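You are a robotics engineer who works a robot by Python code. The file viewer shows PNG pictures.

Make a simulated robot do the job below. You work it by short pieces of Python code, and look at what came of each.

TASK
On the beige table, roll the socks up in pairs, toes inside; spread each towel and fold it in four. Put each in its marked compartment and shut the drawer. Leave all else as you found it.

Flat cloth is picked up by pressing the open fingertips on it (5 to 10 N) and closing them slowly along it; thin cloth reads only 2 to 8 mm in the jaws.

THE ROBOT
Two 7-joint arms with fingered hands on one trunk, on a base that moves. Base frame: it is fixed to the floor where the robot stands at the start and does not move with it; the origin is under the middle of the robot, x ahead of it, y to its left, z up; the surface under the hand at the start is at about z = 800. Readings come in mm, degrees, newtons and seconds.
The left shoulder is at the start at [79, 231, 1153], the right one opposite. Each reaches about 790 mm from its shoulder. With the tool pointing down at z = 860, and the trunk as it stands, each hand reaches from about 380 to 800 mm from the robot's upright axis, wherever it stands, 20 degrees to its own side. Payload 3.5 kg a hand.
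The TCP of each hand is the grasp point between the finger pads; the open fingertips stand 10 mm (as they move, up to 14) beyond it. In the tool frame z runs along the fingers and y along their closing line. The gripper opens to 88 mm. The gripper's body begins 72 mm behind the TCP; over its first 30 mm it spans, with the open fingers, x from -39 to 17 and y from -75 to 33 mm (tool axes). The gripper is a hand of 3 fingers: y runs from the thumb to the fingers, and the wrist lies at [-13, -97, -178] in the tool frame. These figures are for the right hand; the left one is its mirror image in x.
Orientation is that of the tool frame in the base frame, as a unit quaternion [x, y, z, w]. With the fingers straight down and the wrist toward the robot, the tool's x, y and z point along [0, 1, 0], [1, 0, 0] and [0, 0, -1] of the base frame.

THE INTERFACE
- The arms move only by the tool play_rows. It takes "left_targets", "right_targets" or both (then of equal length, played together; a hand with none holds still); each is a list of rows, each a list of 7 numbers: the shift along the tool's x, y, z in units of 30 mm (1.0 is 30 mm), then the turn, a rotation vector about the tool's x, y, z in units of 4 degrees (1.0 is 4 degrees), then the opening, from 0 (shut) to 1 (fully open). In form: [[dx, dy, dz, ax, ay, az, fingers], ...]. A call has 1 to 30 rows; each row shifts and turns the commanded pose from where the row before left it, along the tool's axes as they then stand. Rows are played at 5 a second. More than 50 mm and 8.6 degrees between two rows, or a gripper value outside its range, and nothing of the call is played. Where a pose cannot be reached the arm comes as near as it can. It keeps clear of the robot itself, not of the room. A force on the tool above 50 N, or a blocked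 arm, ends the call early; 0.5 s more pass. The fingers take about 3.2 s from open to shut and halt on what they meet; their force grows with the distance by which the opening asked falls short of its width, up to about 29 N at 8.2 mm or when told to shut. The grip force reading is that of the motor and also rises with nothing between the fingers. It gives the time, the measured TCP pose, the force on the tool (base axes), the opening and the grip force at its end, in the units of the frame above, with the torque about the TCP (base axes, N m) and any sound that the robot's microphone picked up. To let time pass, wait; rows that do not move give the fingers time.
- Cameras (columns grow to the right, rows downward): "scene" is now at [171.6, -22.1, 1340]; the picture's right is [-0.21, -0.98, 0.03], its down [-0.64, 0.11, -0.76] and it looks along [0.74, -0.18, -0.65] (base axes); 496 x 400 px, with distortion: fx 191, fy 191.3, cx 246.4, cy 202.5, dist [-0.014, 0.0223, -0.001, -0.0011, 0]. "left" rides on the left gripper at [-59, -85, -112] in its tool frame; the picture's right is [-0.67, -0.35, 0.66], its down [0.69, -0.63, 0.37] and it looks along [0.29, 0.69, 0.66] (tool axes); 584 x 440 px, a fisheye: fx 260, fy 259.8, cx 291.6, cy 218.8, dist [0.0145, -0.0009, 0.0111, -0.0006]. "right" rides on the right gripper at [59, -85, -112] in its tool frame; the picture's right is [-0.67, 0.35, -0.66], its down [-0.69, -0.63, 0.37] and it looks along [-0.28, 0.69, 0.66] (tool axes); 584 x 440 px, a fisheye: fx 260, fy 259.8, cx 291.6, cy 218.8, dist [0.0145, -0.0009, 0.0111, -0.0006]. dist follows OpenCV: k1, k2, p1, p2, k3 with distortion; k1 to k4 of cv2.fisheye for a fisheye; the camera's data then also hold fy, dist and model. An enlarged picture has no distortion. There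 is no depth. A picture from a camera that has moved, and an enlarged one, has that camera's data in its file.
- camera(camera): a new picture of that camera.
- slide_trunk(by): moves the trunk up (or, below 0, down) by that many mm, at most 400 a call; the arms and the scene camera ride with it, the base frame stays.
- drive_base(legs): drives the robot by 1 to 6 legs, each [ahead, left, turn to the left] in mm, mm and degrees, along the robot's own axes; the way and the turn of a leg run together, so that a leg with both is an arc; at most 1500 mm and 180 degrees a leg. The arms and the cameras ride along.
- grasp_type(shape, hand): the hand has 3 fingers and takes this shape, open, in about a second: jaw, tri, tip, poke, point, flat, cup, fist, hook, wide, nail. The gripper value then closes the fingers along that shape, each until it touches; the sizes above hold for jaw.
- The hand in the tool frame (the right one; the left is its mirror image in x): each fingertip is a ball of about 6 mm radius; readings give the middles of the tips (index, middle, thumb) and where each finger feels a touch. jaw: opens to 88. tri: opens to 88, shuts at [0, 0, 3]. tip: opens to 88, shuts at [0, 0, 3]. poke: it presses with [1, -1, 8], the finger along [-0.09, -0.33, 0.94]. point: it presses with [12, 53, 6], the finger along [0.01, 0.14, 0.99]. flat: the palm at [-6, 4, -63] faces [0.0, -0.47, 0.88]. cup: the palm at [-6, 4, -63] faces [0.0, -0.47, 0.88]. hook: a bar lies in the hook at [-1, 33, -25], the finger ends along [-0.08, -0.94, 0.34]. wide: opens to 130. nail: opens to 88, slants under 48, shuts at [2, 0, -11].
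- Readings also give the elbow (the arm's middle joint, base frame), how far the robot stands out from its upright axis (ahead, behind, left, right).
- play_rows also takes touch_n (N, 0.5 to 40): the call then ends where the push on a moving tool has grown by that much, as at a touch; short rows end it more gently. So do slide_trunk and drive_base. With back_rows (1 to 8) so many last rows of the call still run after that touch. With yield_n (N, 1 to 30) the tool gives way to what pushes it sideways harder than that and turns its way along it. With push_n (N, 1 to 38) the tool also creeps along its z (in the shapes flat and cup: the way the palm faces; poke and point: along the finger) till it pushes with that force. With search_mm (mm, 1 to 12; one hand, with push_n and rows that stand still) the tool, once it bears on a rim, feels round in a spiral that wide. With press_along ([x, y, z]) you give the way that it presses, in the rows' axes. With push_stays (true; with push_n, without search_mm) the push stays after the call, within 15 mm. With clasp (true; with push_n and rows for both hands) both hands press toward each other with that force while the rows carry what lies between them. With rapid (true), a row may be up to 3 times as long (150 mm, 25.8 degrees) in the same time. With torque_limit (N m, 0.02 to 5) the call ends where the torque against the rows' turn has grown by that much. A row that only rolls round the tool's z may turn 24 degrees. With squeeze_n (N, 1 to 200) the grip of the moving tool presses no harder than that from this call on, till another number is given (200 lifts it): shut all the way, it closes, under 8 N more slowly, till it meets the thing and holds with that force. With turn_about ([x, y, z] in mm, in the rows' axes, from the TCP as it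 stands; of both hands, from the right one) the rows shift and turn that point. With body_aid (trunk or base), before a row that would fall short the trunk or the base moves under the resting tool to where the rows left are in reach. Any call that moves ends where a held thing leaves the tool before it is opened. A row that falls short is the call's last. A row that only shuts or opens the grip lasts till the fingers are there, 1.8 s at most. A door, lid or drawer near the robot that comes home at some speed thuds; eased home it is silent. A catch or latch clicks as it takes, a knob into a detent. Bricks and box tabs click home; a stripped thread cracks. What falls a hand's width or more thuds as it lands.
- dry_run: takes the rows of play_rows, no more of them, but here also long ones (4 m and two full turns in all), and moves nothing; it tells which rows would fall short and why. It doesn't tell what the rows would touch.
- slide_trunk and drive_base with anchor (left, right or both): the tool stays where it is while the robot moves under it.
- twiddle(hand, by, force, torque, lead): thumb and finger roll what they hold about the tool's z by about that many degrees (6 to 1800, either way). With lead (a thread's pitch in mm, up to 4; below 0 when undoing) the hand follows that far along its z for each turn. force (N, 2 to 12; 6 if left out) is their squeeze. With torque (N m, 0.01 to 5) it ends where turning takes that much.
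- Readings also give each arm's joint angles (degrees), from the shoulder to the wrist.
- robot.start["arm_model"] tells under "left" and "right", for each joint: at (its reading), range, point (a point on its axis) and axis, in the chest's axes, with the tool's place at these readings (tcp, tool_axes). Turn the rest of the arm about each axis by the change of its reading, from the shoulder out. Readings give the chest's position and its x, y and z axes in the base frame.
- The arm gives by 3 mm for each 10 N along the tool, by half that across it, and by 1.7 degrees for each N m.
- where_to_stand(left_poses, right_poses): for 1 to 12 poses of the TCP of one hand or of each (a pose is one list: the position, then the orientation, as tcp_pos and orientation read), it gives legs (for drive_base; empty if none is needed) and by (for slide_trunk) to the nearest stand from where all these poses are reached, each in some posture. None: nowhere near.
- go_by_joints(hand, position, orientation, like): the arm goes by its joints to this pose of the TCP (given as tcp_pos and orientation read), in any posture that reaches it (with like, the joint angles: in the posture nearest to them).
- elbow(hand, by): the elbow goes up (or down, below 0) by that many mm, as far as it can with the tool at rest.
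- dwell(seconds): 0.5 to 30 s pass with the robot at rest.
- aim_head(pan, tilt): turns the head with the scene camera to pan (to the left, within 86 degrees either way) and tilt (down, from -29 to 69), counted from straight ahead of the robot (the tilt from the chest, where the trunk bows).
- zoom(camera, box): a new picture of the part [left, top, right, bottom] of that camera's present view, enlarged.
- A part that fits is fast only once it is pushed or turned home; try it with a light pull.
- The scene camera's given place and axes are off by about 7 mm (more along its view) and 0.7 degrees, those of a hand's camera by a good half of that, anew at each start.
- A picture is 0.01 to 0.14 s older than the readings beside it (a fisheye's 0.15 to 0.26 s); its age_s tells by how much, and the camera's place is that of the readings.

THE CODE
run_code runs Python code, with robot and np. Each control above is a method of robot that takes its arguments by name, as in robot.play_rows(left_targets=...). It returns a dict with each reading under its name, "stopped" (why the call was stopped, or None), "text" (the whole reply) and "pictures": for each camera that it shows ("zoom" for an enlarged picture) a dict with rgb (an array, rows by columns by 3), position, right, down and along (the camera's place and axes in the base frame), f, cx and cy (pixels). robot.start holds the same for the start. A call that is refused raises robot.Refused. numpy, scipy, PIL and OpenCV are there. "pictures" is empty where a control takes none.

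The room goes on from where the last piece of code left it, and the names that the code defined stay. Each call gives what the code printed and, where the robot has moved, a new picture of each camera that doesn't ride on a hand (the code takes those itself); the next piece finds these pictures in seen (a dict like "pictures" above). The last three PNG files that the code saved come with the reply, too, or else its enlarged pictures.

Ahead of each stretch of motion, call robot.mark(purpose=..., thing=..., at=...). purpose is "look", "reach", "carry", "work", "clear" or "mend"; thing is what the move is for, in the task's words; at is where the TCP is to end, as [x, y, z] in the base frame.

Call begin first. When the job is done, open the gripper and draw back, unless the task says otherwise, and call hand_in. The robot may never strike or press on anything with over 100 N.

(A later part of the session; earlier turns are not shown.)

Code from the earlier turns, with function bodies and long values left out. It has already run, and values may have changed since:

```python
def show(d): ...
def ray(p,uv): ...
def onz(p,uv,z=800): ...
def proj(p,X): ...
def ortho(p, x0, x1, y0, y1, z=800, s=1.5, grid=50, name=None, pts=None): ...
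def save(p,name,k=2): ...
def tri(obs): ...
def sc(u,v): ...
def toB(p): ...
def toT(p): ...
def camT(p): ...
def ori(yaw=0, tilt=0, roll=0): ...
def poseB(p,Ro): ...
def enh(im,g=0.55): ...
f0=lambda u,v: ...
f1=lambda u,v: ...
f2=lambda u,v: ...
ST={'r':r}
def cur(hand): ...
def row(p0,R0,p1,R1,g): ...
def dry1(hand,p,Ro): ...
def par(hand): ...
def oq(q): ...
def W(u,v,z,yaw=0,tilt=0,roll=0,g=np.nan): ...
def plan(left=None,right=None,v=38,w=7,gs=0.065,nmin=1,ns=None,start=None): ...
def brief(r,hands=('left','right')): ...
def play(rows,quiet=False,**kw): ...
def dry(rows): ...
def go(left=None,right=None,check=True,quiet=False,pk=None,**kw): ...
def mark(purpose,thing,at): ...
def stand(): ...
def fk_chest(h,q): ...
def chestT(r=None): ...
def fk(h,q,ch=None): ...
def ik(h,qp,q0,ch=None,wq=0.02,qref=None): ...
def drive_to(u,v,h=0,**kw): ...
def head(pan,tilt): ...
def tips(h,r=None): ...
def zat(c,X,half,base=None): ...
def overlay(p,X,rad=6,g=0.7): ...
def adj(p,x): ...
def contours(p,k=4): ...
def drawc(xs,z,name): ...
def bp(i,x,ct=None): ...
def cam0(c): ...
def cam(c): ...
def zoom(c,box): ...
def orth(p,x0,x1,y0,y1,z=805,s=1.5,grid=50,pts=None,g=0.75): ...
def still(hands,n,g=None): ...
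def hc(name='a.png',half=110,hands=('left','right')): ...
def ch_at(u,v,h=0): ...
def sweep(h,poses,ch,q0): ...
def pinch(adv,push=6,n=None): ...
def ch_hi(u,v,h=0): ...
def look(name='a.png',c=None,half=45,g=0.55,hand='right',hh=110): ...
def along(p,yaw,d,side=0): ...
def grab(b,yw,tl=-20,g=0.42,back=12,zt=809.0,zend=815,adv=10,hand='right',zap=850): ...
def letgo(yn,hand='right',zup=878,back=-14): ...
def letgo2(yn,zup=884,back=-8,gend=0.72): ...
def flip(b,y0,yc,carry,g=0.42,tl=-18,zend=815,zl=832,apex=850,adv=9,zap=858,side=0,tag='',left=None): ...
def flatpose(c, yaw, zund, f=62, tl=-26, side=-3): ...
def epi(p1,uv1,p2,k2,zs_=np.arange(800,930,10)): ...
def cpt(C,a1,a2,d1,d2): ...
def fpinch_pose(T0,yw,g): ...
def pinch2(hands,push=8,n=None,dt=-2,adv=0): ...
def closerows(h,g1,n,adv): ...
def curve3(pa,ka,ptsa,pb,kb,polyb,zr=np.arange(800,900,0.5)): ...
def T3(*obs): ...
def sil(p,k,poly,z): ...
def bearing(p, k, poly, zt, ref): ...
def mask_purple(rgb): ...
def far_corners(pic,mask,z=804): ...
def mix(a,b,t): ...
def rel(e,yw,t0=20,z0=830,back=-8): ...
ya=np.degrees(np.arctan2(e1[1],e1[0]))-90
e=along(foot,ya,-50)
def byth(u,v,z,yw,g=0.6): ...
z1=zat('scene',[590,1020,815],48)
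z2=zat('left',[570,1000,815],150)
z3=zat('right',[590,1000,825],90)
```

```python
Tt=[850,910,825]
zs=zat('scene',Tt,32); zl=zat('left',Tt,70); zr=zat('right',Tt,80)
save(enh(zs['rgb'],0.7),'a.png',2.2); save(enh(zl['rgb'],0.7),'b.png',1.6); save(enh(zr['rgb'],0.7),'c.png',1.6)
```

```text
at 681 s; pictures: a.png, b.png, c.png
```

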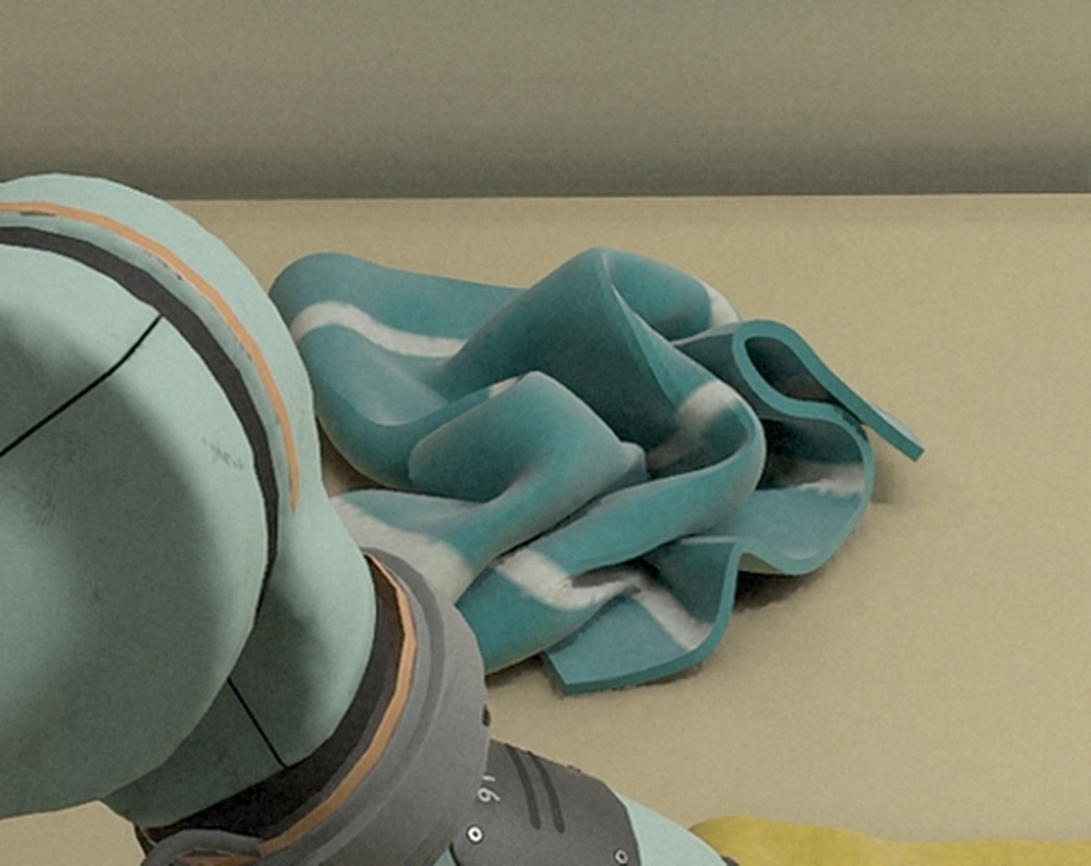

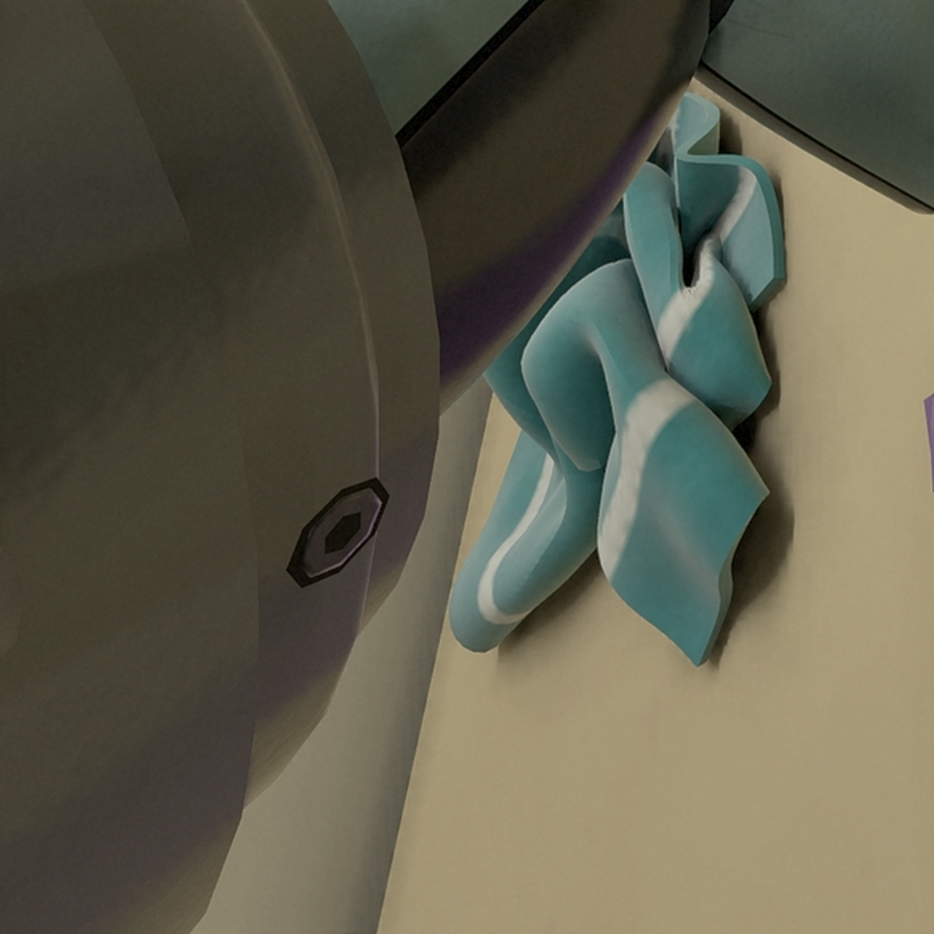

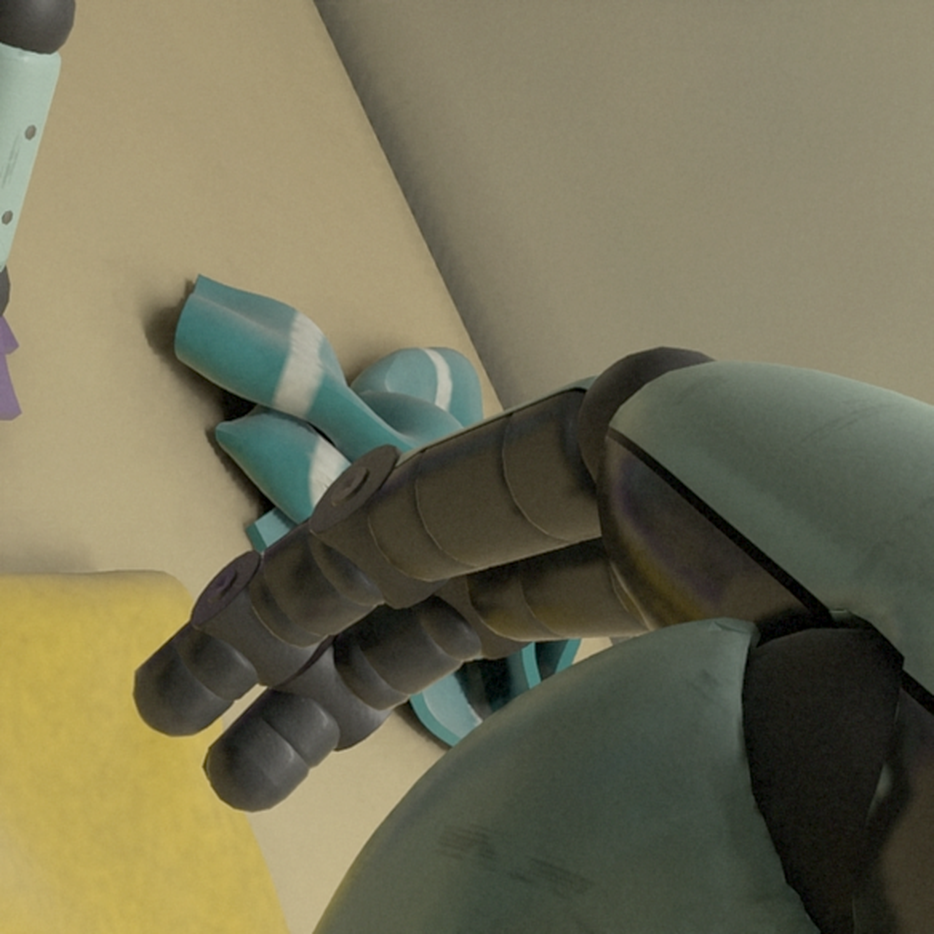

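```python
G1=T3((zs,2.2,(565,688)),(zl,1.6,(780,277)))
T3((zs,2.2,(743,547)),(zl,1.6,(680,155)))
T3((zs,2.2,(703,655)),(zl,1.6,(765,175)))
mark('reach','teal towel',[775,895,812])
r=drive_to(22,730,0)
r=go(left=[W(590,790,925,-45,-4),W(680,885,905,-8,-8,g=0.55)],right=[W(520,560,950,36,-4),W(530,600,960,35,-4)],v=32)
r=robot.slide_trunk(by=-75,anchor='both'); ST['r']=r; brief(r); print(stand())
zs=zat('scene',[790,890,820],30); zl=zat('left',[790,890,815],90); zr=zat('right',[790,890,815],60)
save(enh(zs['rgb'],0.7),'a.png',2.0); save(enh(zl['rgb'],0.7),'b.png',1.6); save(enh(zr['rgb'],0.7),'c.png',1.6)
```

```text
[766.2 908.4 801.5] [0.2 0.2]
[793.5 858.6 829.4] [0.4 0.4]
[780.8 867.1 801.3] [0.3 0.3]
stand [ 17.5 729.7   0. ]
t=683.3 stop=None
 left [509.7 670.9 887.9 -75.4  -0.3  -0. ] F=[-1.1  0.4  0.1] w=51.7 gf=0.1 el=[347. 992. 964.]
 right [505.9 532.7 939.5  37.8  -4.   -0.2] F=[ 1.4 -1.4  1.2] w=43.1 gf=0.0 el=[ 241.  251. 1027.]
t=686.3 stop=None
 left [680.4 881.6 904.5  -8.   -8.1   0.2] F=[-0.1  2.   1.5] w=48.2 gf=0.0 el=[ 336. 1066.  974.]
 right [530.1 597.3 959.4  35.1  -3.8   0.2] F=[ 1.3 -1.1  0.4] w=43.1 gf=0.1 el=[ 301.  296. 1032.]
  | left joints allow a turn about the tool's z of: [90.0, -100.0]
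  | right joints allow a turn about the tool's z of: [70.0, -110.0]
t=688.2 stop=None
 left [679.8 881.3 906.3  -8.   -8.2   0.2] F=[0.2 1.3 2.1] w=48.2 gf=0.0 el=[ 381. 1070.  910.]
 right [529.7 597.3 960.6  35.1  -4.    0.1] F=[ 0.3 -0.8  1.2] w=43.1 gf=0.0 el=[ 345.  288. 1004.]
[ 17.6 729.9   0. ]
at 688 s; pictures: scene, a.png, b.png, c.png
```

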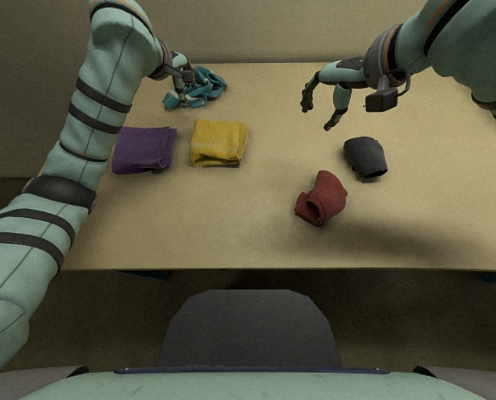

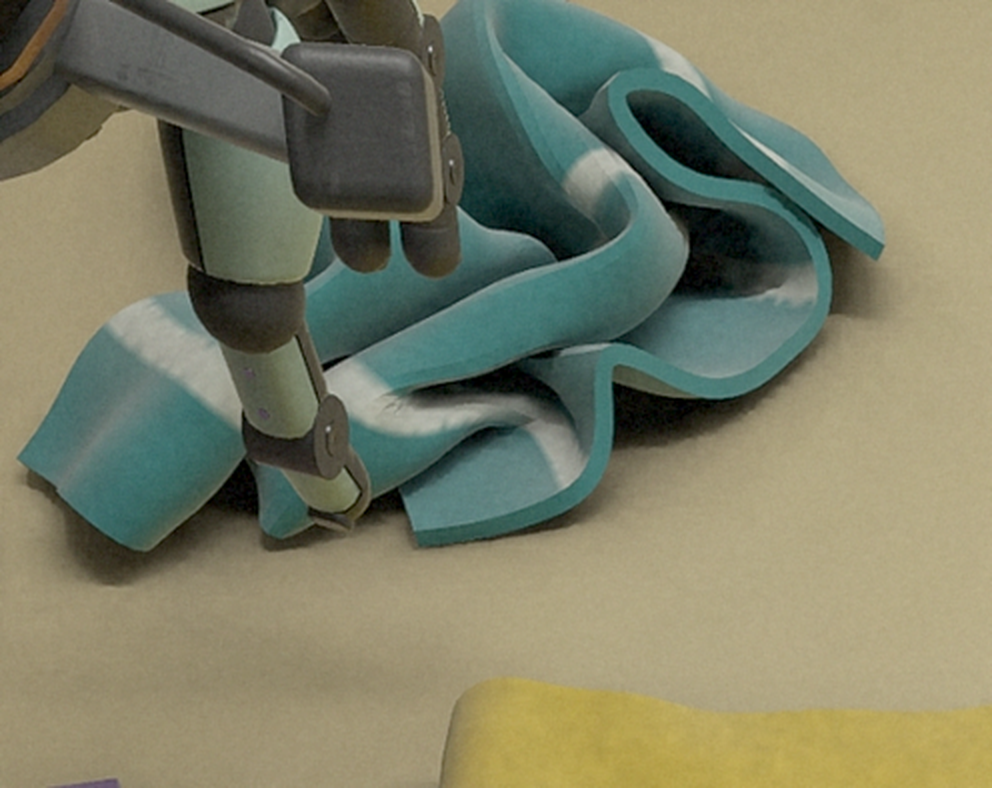

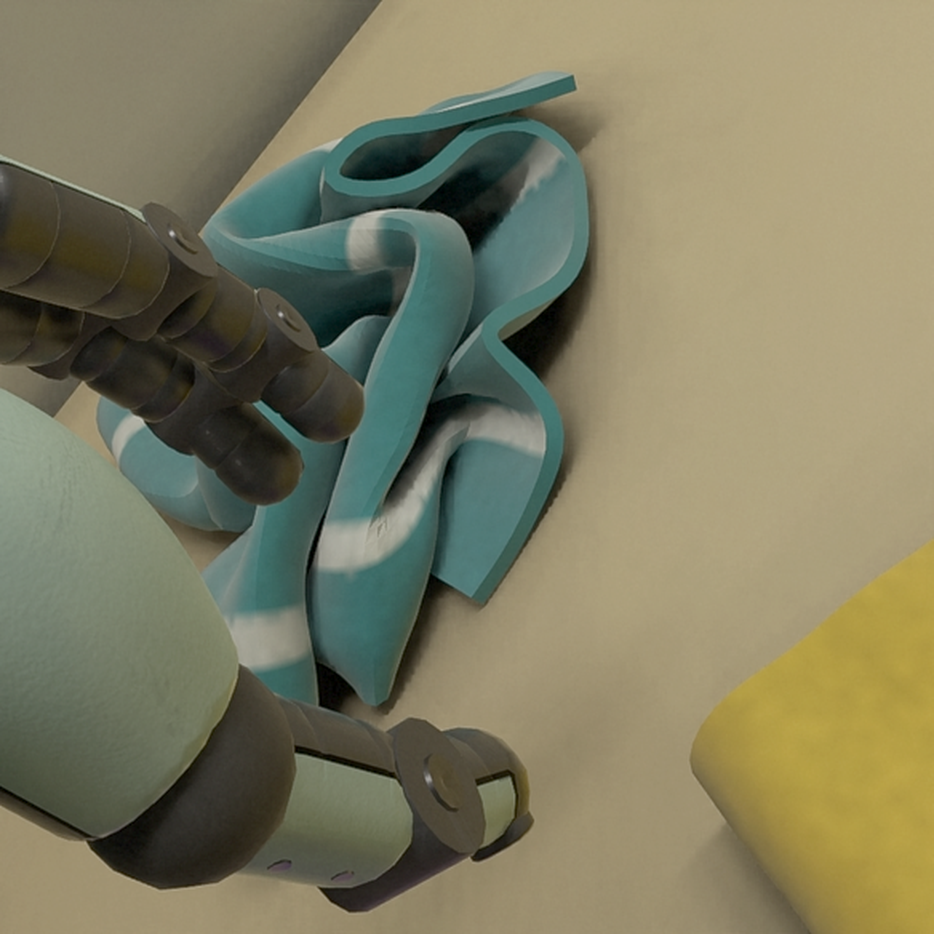

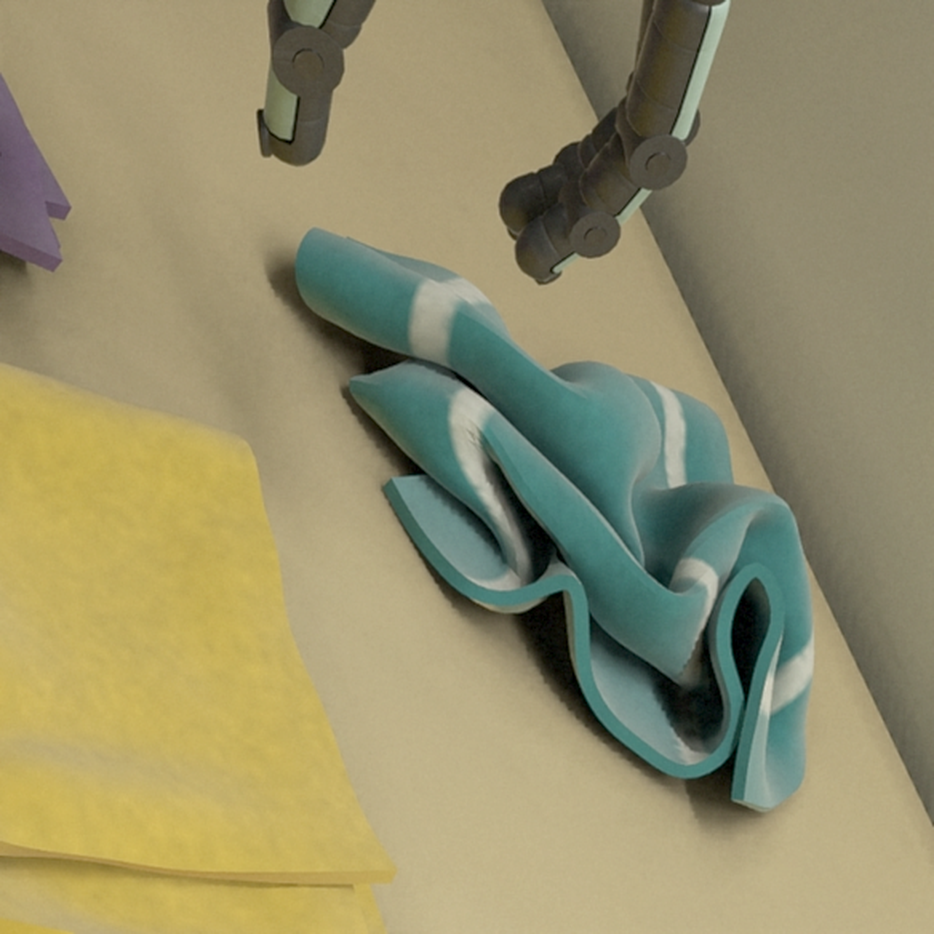

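```python
print(onz(zs,(20/2,459/2),804), T3((zs,2,(145,548)),(zr,1.6,(297,275))))
mark('reach','teal towel',[790,1000,812])
r=go(left=[W(710,970,895,-18,-8),W(745,1030,868,-30,-8,g=0.5)],v=26)
zs=zat('scene',[800,990,815],22); zl=zat('left',[800,990,815],80); zr=zat('right',[800,990,815],40)
save(enh(zs['rgb'],0.7),'a.png',1.8); save(enh(zl['rgb'],0.7),'b.png',1.6); save(enh(zr['rgb'],0.7),'c.png',1.4)
```

```text
[745.  969.1 816.2] [0.6 0.6]
[[ 792.5 1012.6  804. ]] [745.  969.1 816.2]
t=690.2 stop=None
 left [ 745.6 1031.2  866.4  -30.1   -7.6   -0.2] F=[0.3 0.  1.6] w=43.1 gf=0.0 el=[ 373. 1111.  937.]
  | left joints allow a turn about the tool's z of: [30.0, -120.0]
at 690 s; pictures: scene, a.png, b.png, c.png
```

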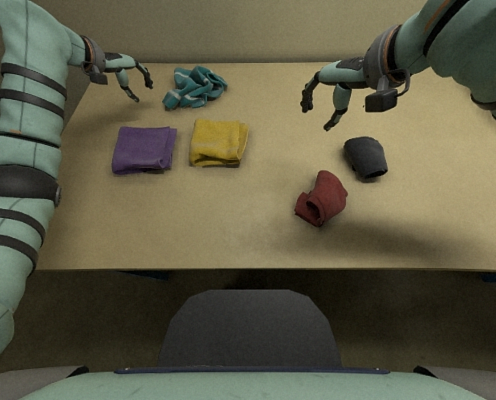

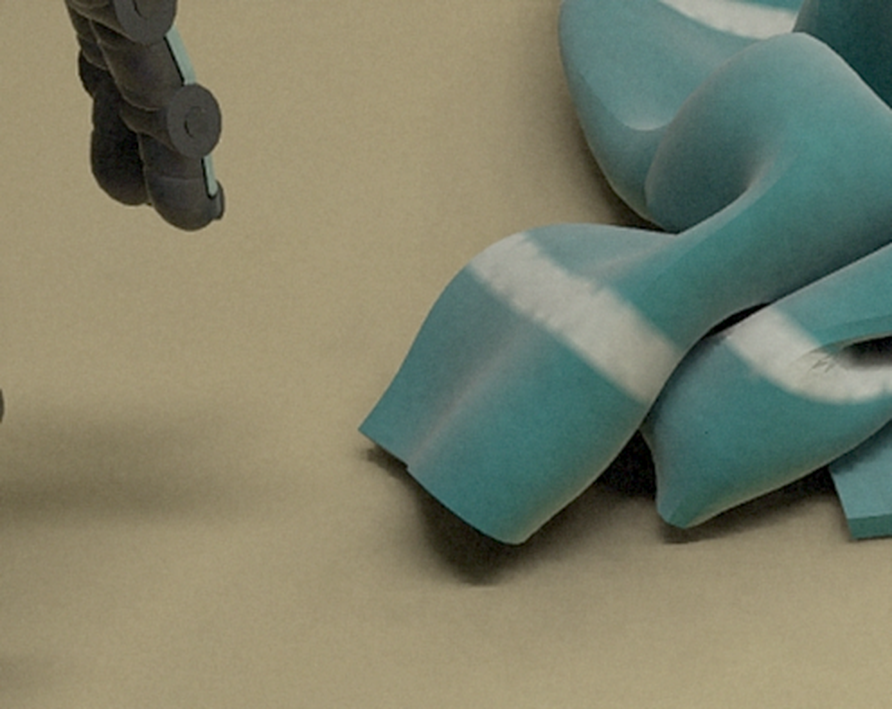

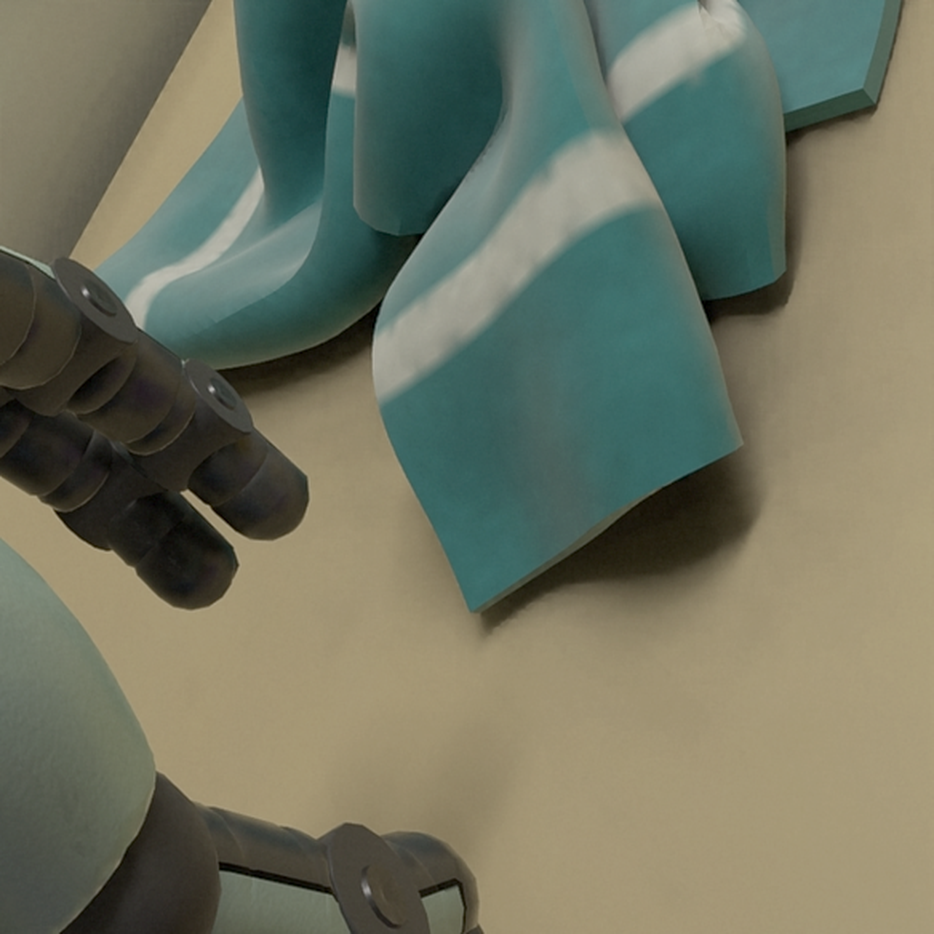

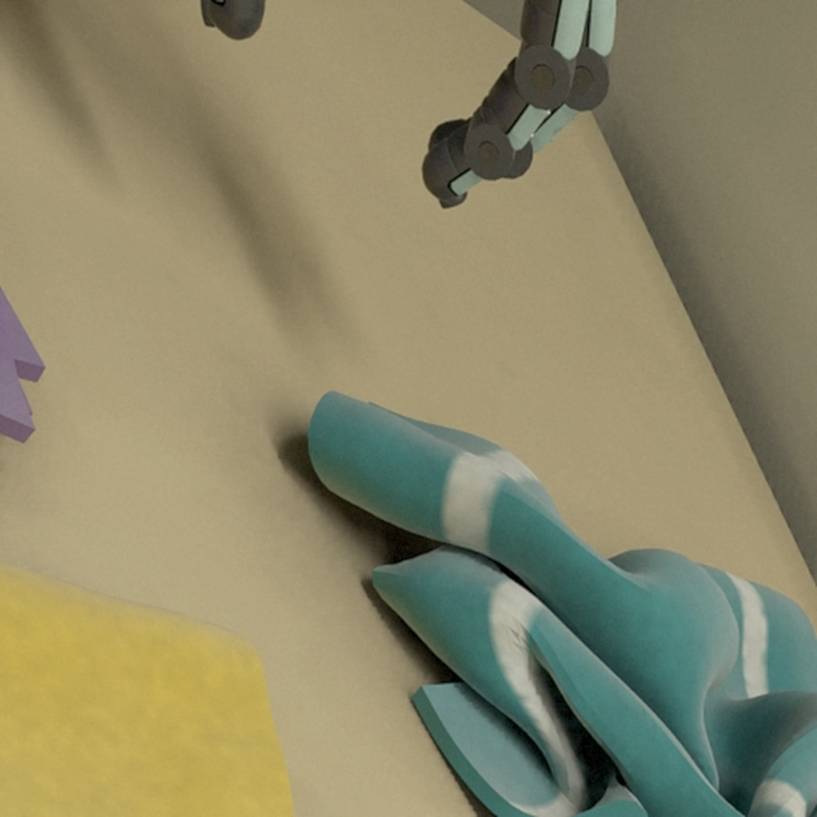

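```python
G3=T3((zs,1.8,(360,430)),(zl,1.6,(474,610)))
T3((zs,1.8,(470,266)),(zl,1.6,(380,403)))
T3((zs,1.8,(512,543)),(zl,1.6,(742,447)))
curve3(zs,1.8,[(385,450),(410,470),(440,497),(470,520)],zl,1.6,[(474,610),(560,553),(640,497),(742,447)],np.arange(800,850,.5))
curve3(zs,1.8,[(390,385),(420,330)],zl,1.6,[(474,610),(430,520),(395,450),(380,403)],np.arange(800,850,.5))
```

```text
[ 787.3 1010.8  807.2] [0.6 0.6]
[810.8 985.8 825.6] [0.5 0.5]
[751.4 973.7 808.9] [0.8 0.8]
(385, 450) [ 789.2 1008.1  802. ] 0.8
(410, 470) [778.5 999.7 805.5] 1.0
(440, 497) [759.2 987.  814. ] 0.5
(470, 520) [755.8 981.5 811.5] 0.5
(390, 385) [ 793.7 1003.6  813. ] 1.1
(420, 330) [800.4 996.1 820. ] 0.8
at 690 s; pictures: none, as the robot has not moved
```

```python
E=along(G3,-134,13)
r=grab(E,-42,tl=-18,g=0.46,back=12,zt=808.5,zend=814,adv=12,hand='left',zap=848); print(tips('left'))
look('a.png',half=26,hand='left',hh=100,g=0.7)
```

```text
t=694.5 stop=None
 left [798.4 985.4 814.9 -42.1 -18.1  -0. ] F=[-1.2  1.4  3.7] w=6.2 gf=29.4 el=[ 409. 1050.  960.]
  | left_mean force: [-1.51, 1.45, 3.44]
  | right_mean force: [0.22, -0.91, 2.2]
  | left joints allow a turn about the tool's z of: [0.0, -110.0]
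[[803.2 975.  815. ]
 [811.7 986.4 814.6]
 [794.6 985.6 813.5]]
at 695 s; pictures: scene, a.png
```

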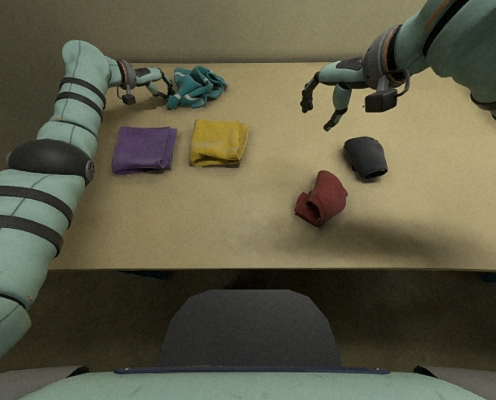

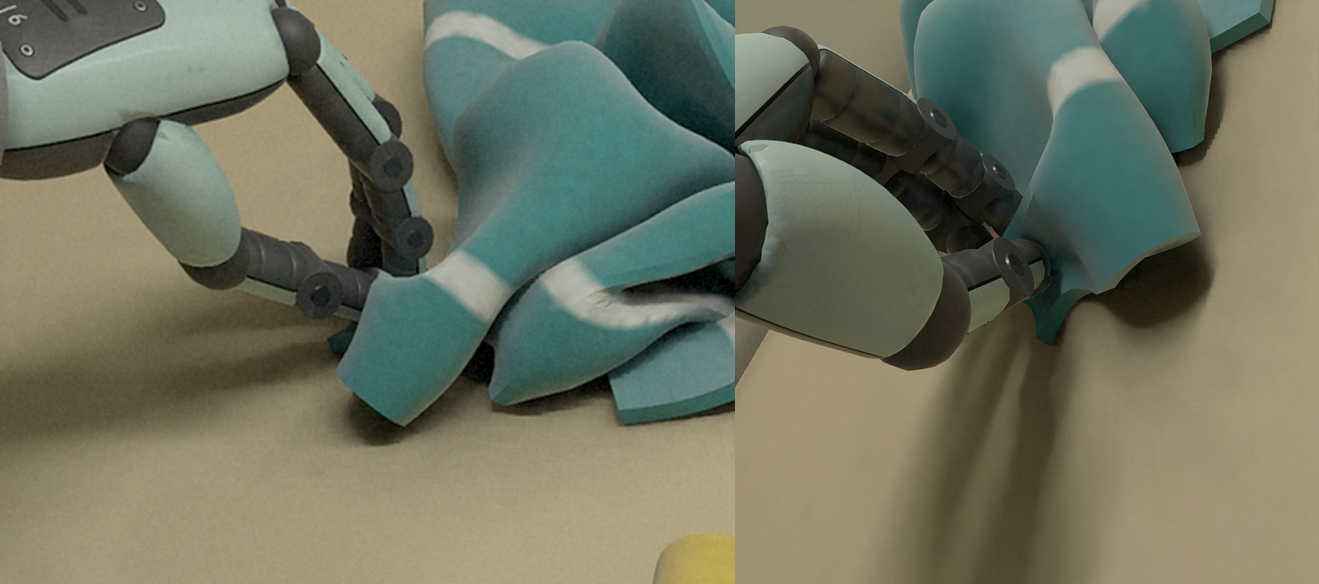

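```python
mark('carry','teal towel',[780,930,1235])
r=go(left=[W(805,965,920,-38,-20),W(795,935,1060,-32,-32),W(780,920,1160,-28,-45)],v=34)
r=robot.slide_trunk(by=75); ST['r']=r; brief(r)
p=cam('scene'); save(enh(p['rgb'],0.7),'a.png',2); pr=cam('right'); save(enh(pr['rgb'],0.7),'b.png',1.5)
```

```text
t=697.2 stop=None
 left [ 778.1  918.6 1160.4  -27.9  -44.9    0. ] F=[0.2 2.3 1.7] w=4.4 gf=28.6 el=[ 415. 1068. 1013.]
  | left joints allow a turn about the tool's z of: [50.0, -120.0]
t=698.7 stop=None
 left [ 780.3  919.3 1232.4  -27.7  -44.8   -0. ] F=[-3.   2.9  3.4] w=4.4 gf=29.5 el=[ 385. 1066. 1120.]
 right [ 532.   597.6 1033.1   35.1   -4.1   -0.1] F=[ 1.1 -0.7  1.4] w=43.1 gf=0.1 el=[ 309.  279. 1144.]
at 699 s; pictures: scene, a.png, b.png
```

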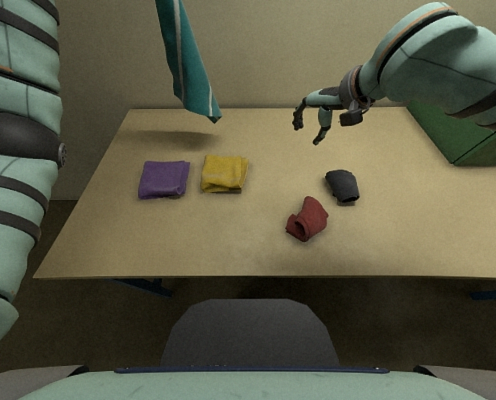

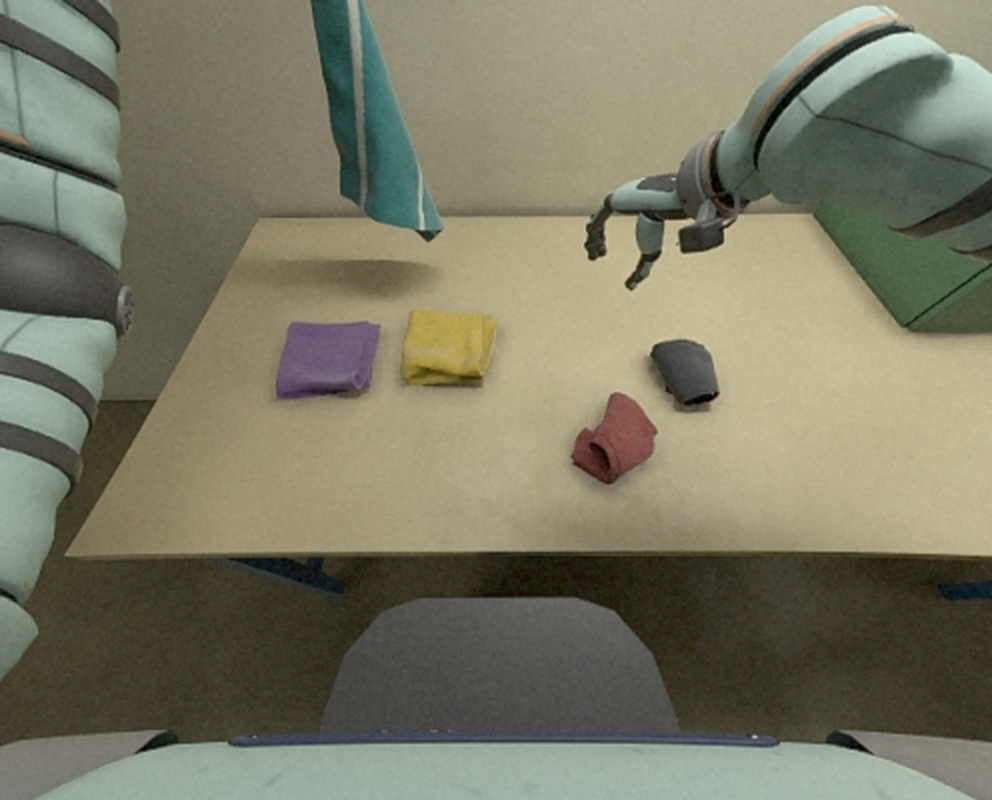

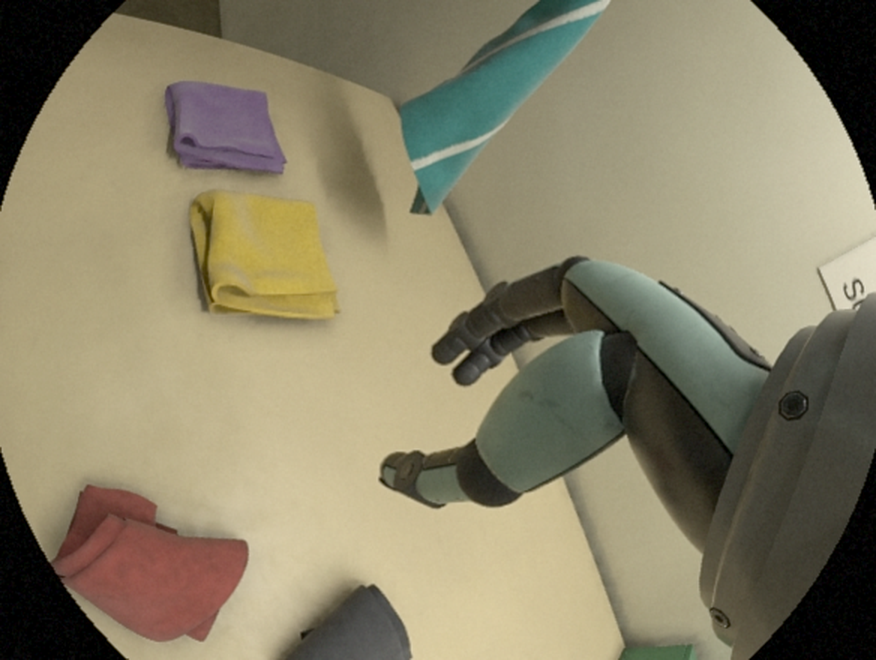

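```python
mark('carry','teal towel',[640,240,1225])
r=drive_to(20,185,0)
r=go(left=[W(640,240,1225,-25,-45)],v=22)
r=robot.dwell(seconds=1.5); ST['r']=r
p=cam('scene'); save(enh(p['rgb'],0.7),'c.png',1.5)
Pp=[640,240,1020]
zs=zat('scene',Pp,90); zr=zat('right',Pp,190); pl=cam('left')
save(enh(zs['rgb'],0.65),'a.png',2.2); save(np.hstack([enh(zr['rgb'],0.65)[72:512],enh(pl['rgb'],.65)]),'b.png',1.4)
```

```text
stand [ 19.6 181.4  -0.7]
t=702.8 stop=None
 left [ 778.7  364.5 1234.1  -28.3  -44.9    0. ] F=[-1.3  0.4  3.1] w=4.4 gf=28.8 el=[ 386.  516. 1120.]
 right [ 526.8   45.4 1034.7   34.5   -4.    -0.1] F=[ 0.8 -0.5  0.9] w=43.1 gf=0.1 el=[ 302. -272. 1145.]
t=705.3 stop=None
 left [ 639.5  238.7 1224.9  -25.   -45.1    0.1] F=[-0.5  2.4  1.9] w=4.4 gf=29.0 el=[ 382.  504. 1069.]
  | left joints allow a turn about the tool's z of: [270.0, -90.0]
at 708 s; pictures: scene, c.png, a.png, b.png
```

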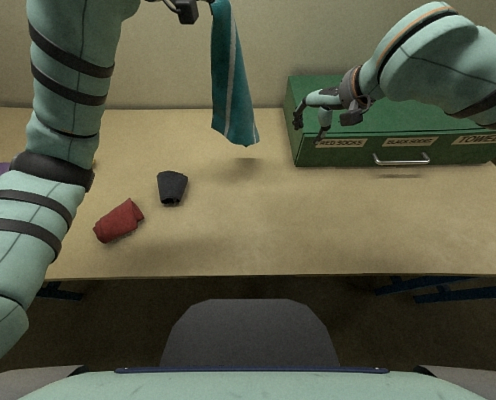

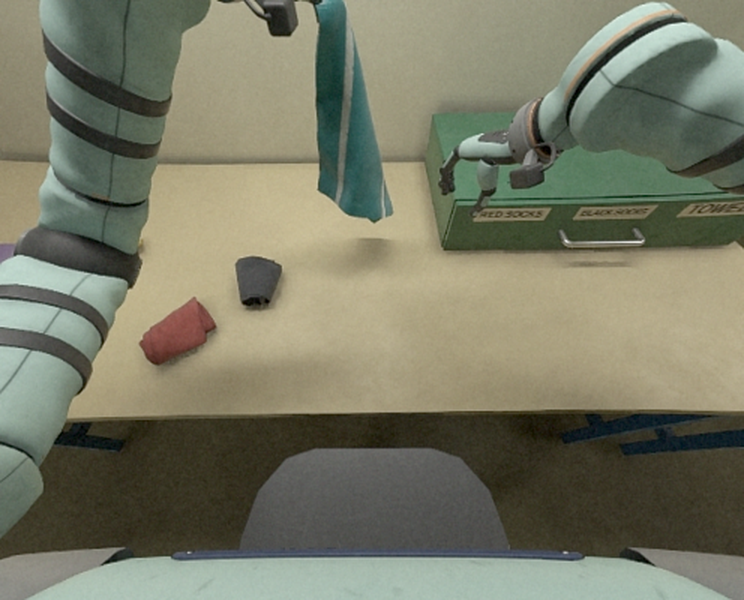

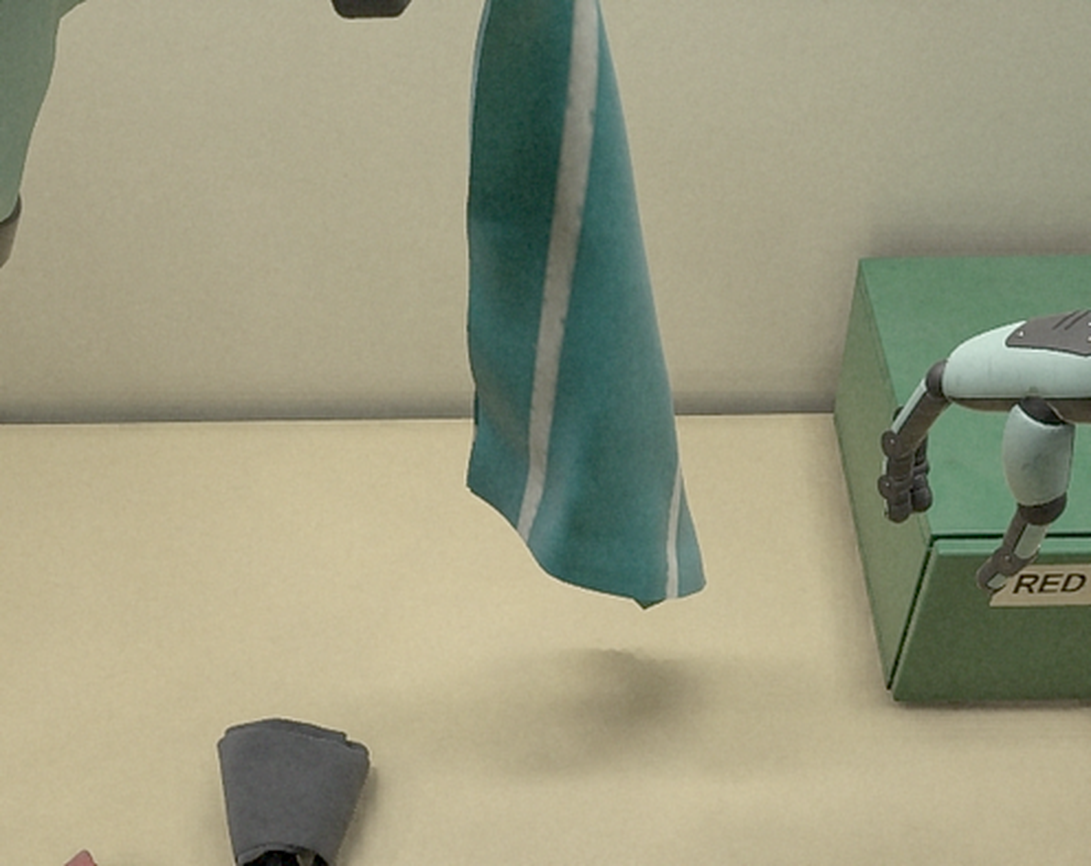

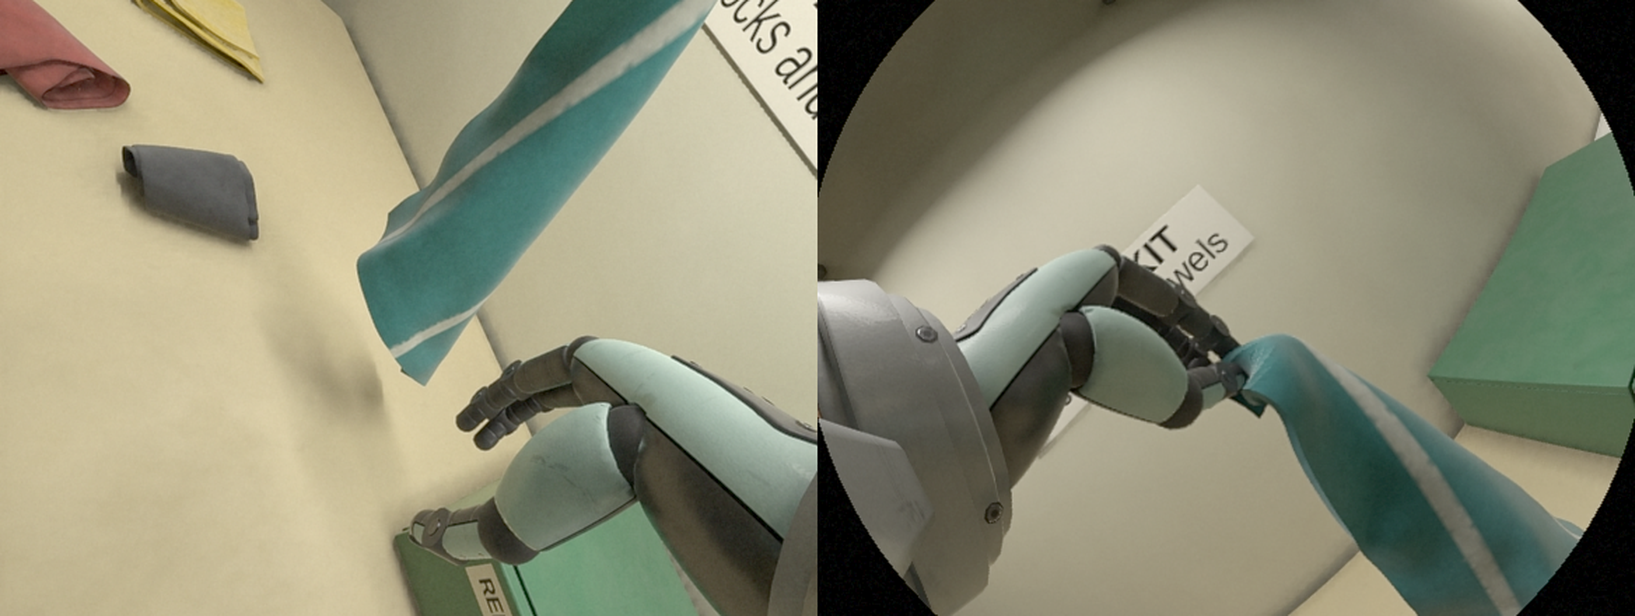

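```python
mark('work','teal towel',[590,230,1228])
path=[W(590,230,1228,-100,-40)]
print(dry(plan(left=path,w=5)))
r=go(left=path,right=[W(470,40,1040,35,-6)],w=5)
r=robot.dwell(seconds=1.5); ST['r']=r
Pp=[590,220,1020]
zs=zat('scene',Pp,90); zr=zat('right',Pp,190); pl=cam('left')
save(enh(zs['rgb'],0.65),'a.png',2.2); save(enh(zr['rgb'],0.65),'b.png',1.5); save(enh(pl['rgb'],.65),'c.png',1.4)
```

```text
(True, 'every row is in reach')
t=712.2 stop=None
 left [ 589.6  229.9 1227.9  -99.8  -40.1   -0. ] F=[-0.3  1.4 -0.4] w=0.4 gf=29.6 el=[ 398.  469. 1142.]
 right [ 470.4   40.1 1039.6   35.    -5.9   -0. ] F=[0.5 0.3 1.5] w=43.1 gf=0.1 el=[ 271. -297. 1157.]
  | left joints allow a turn about the tool's z of: [20.0, -170.0]
  | right joints allow a turn about the tool's z of: [130.0, -100.0]
at 714 s; pictures: scene, a.png, b.png, c.png
```

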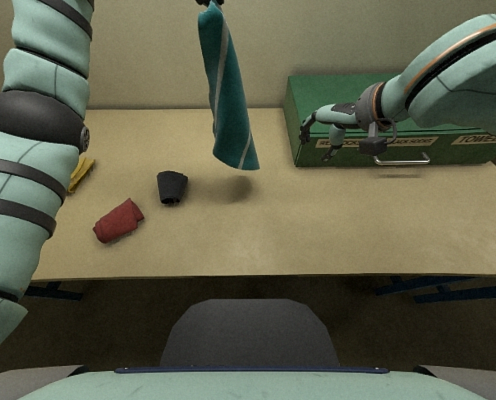

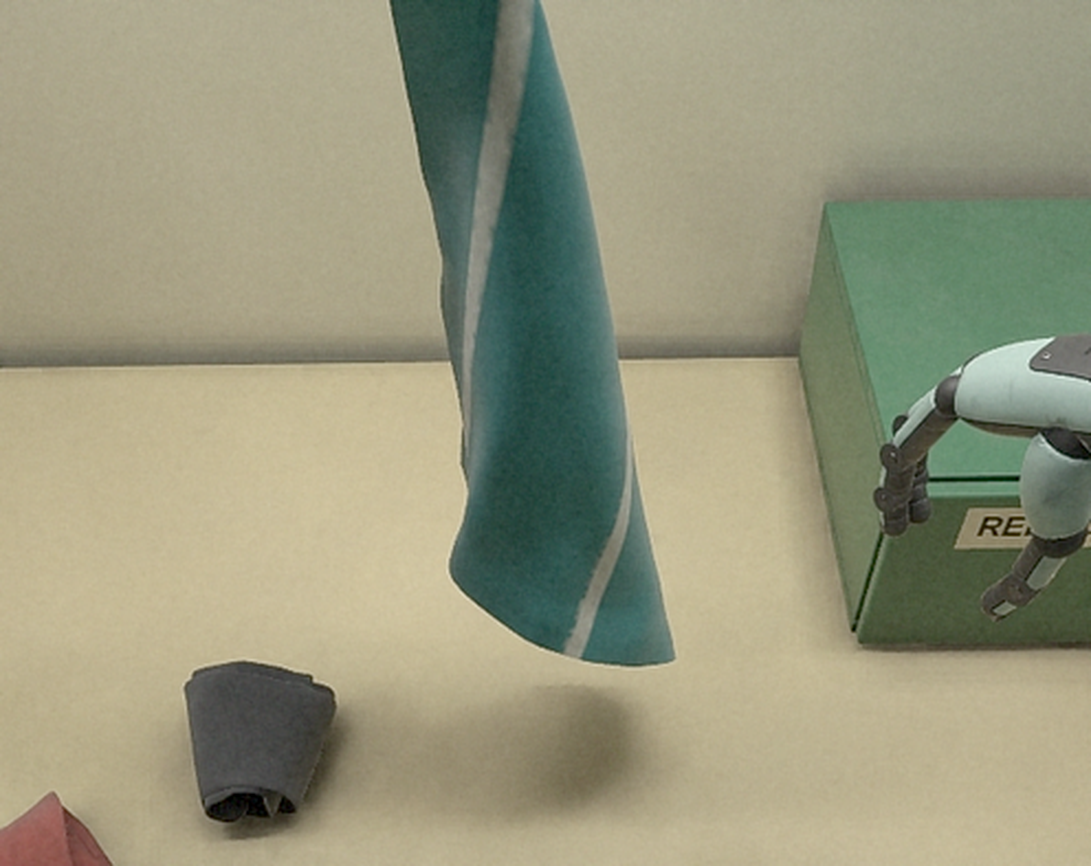

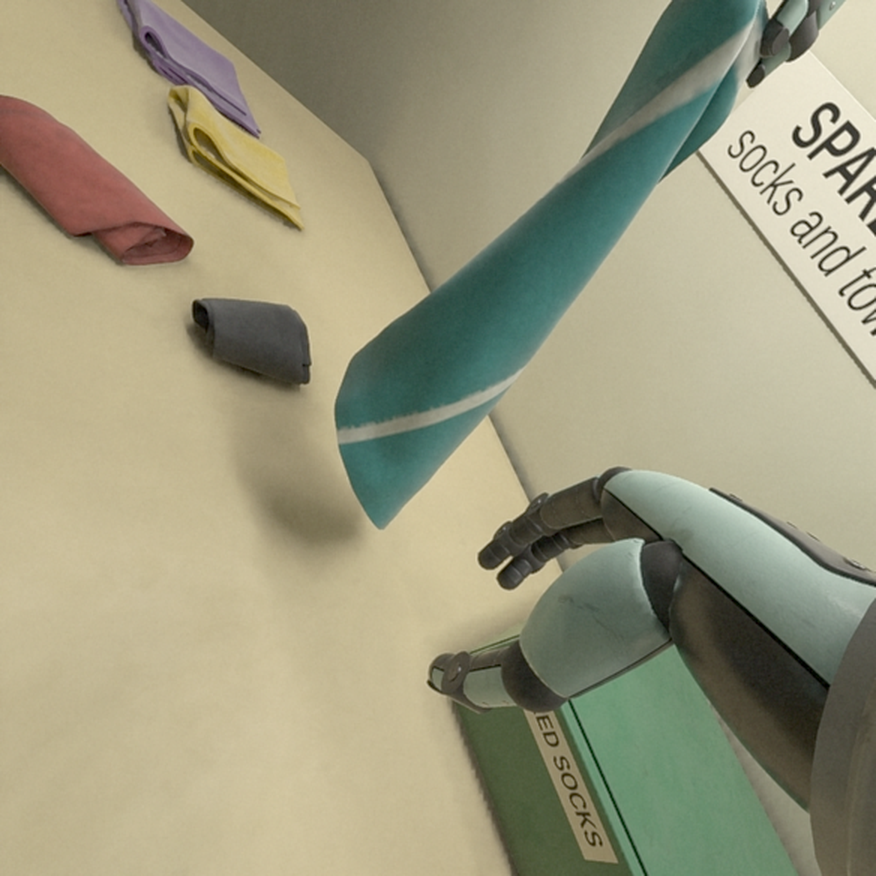

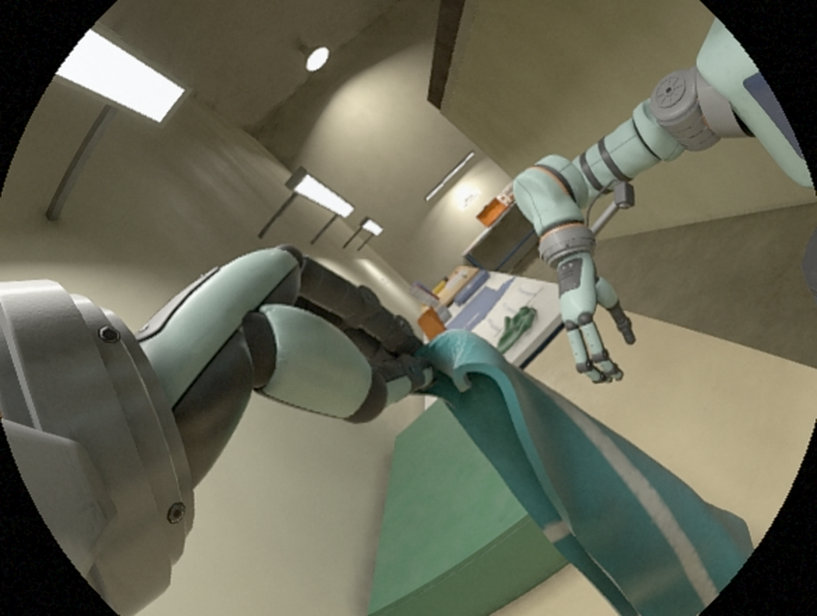

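```python
mark('work','teal towel',[365,155,850])
path=[W(635,252,1195,-96,-38),W(605,240,1140,-95,-36),W(520,210,1040,-90,-28),W(430,178,930,-80,-18),W(365,155,850,-70,-10)]
r=go(left=path,right=[W(470,0,1040,35,-6),W(470,-30,1030,38,-6),W(470,-60,1010,42,-6),W(470,-80,990,46,-6),W(470,-90,975,50,-6)],v=[20,22,26,26,22])
Pp=[520,200,820]
zs=zat('scene',Pp,85); zr=zat('right',Pp,150); pl=cam('left')
save(enh(zs['rgb'],0.65),'a.png',2.2); save(enh(zr['rgb'],0.65),'b.png',1.5); save(enh(pl['rgb'],.65),'c.png',1.4)
```

```text
t=719.9 stop=None
 left [365.5 156.1 849.8 -70.2  -9.8   0.3] F=[-0.4  1.1  0.7] w=0.4 gf=29.4 el=[216. 497. 863.]
 right [470.2 -90.4 974.9  50.1  -6.    0.3] F=[ 0.2 -1.   1.2] w=43.1 gf=0.1 el=[ 165. -345. 1163.]
  | left joints allow a turn about the tool's z of: [270.0, -60.0]
  | right joints allow a turn about the tool's z of: [100.0, -70.0]
at 720 s; pictures: scene, a.png, b.png, c.png
```

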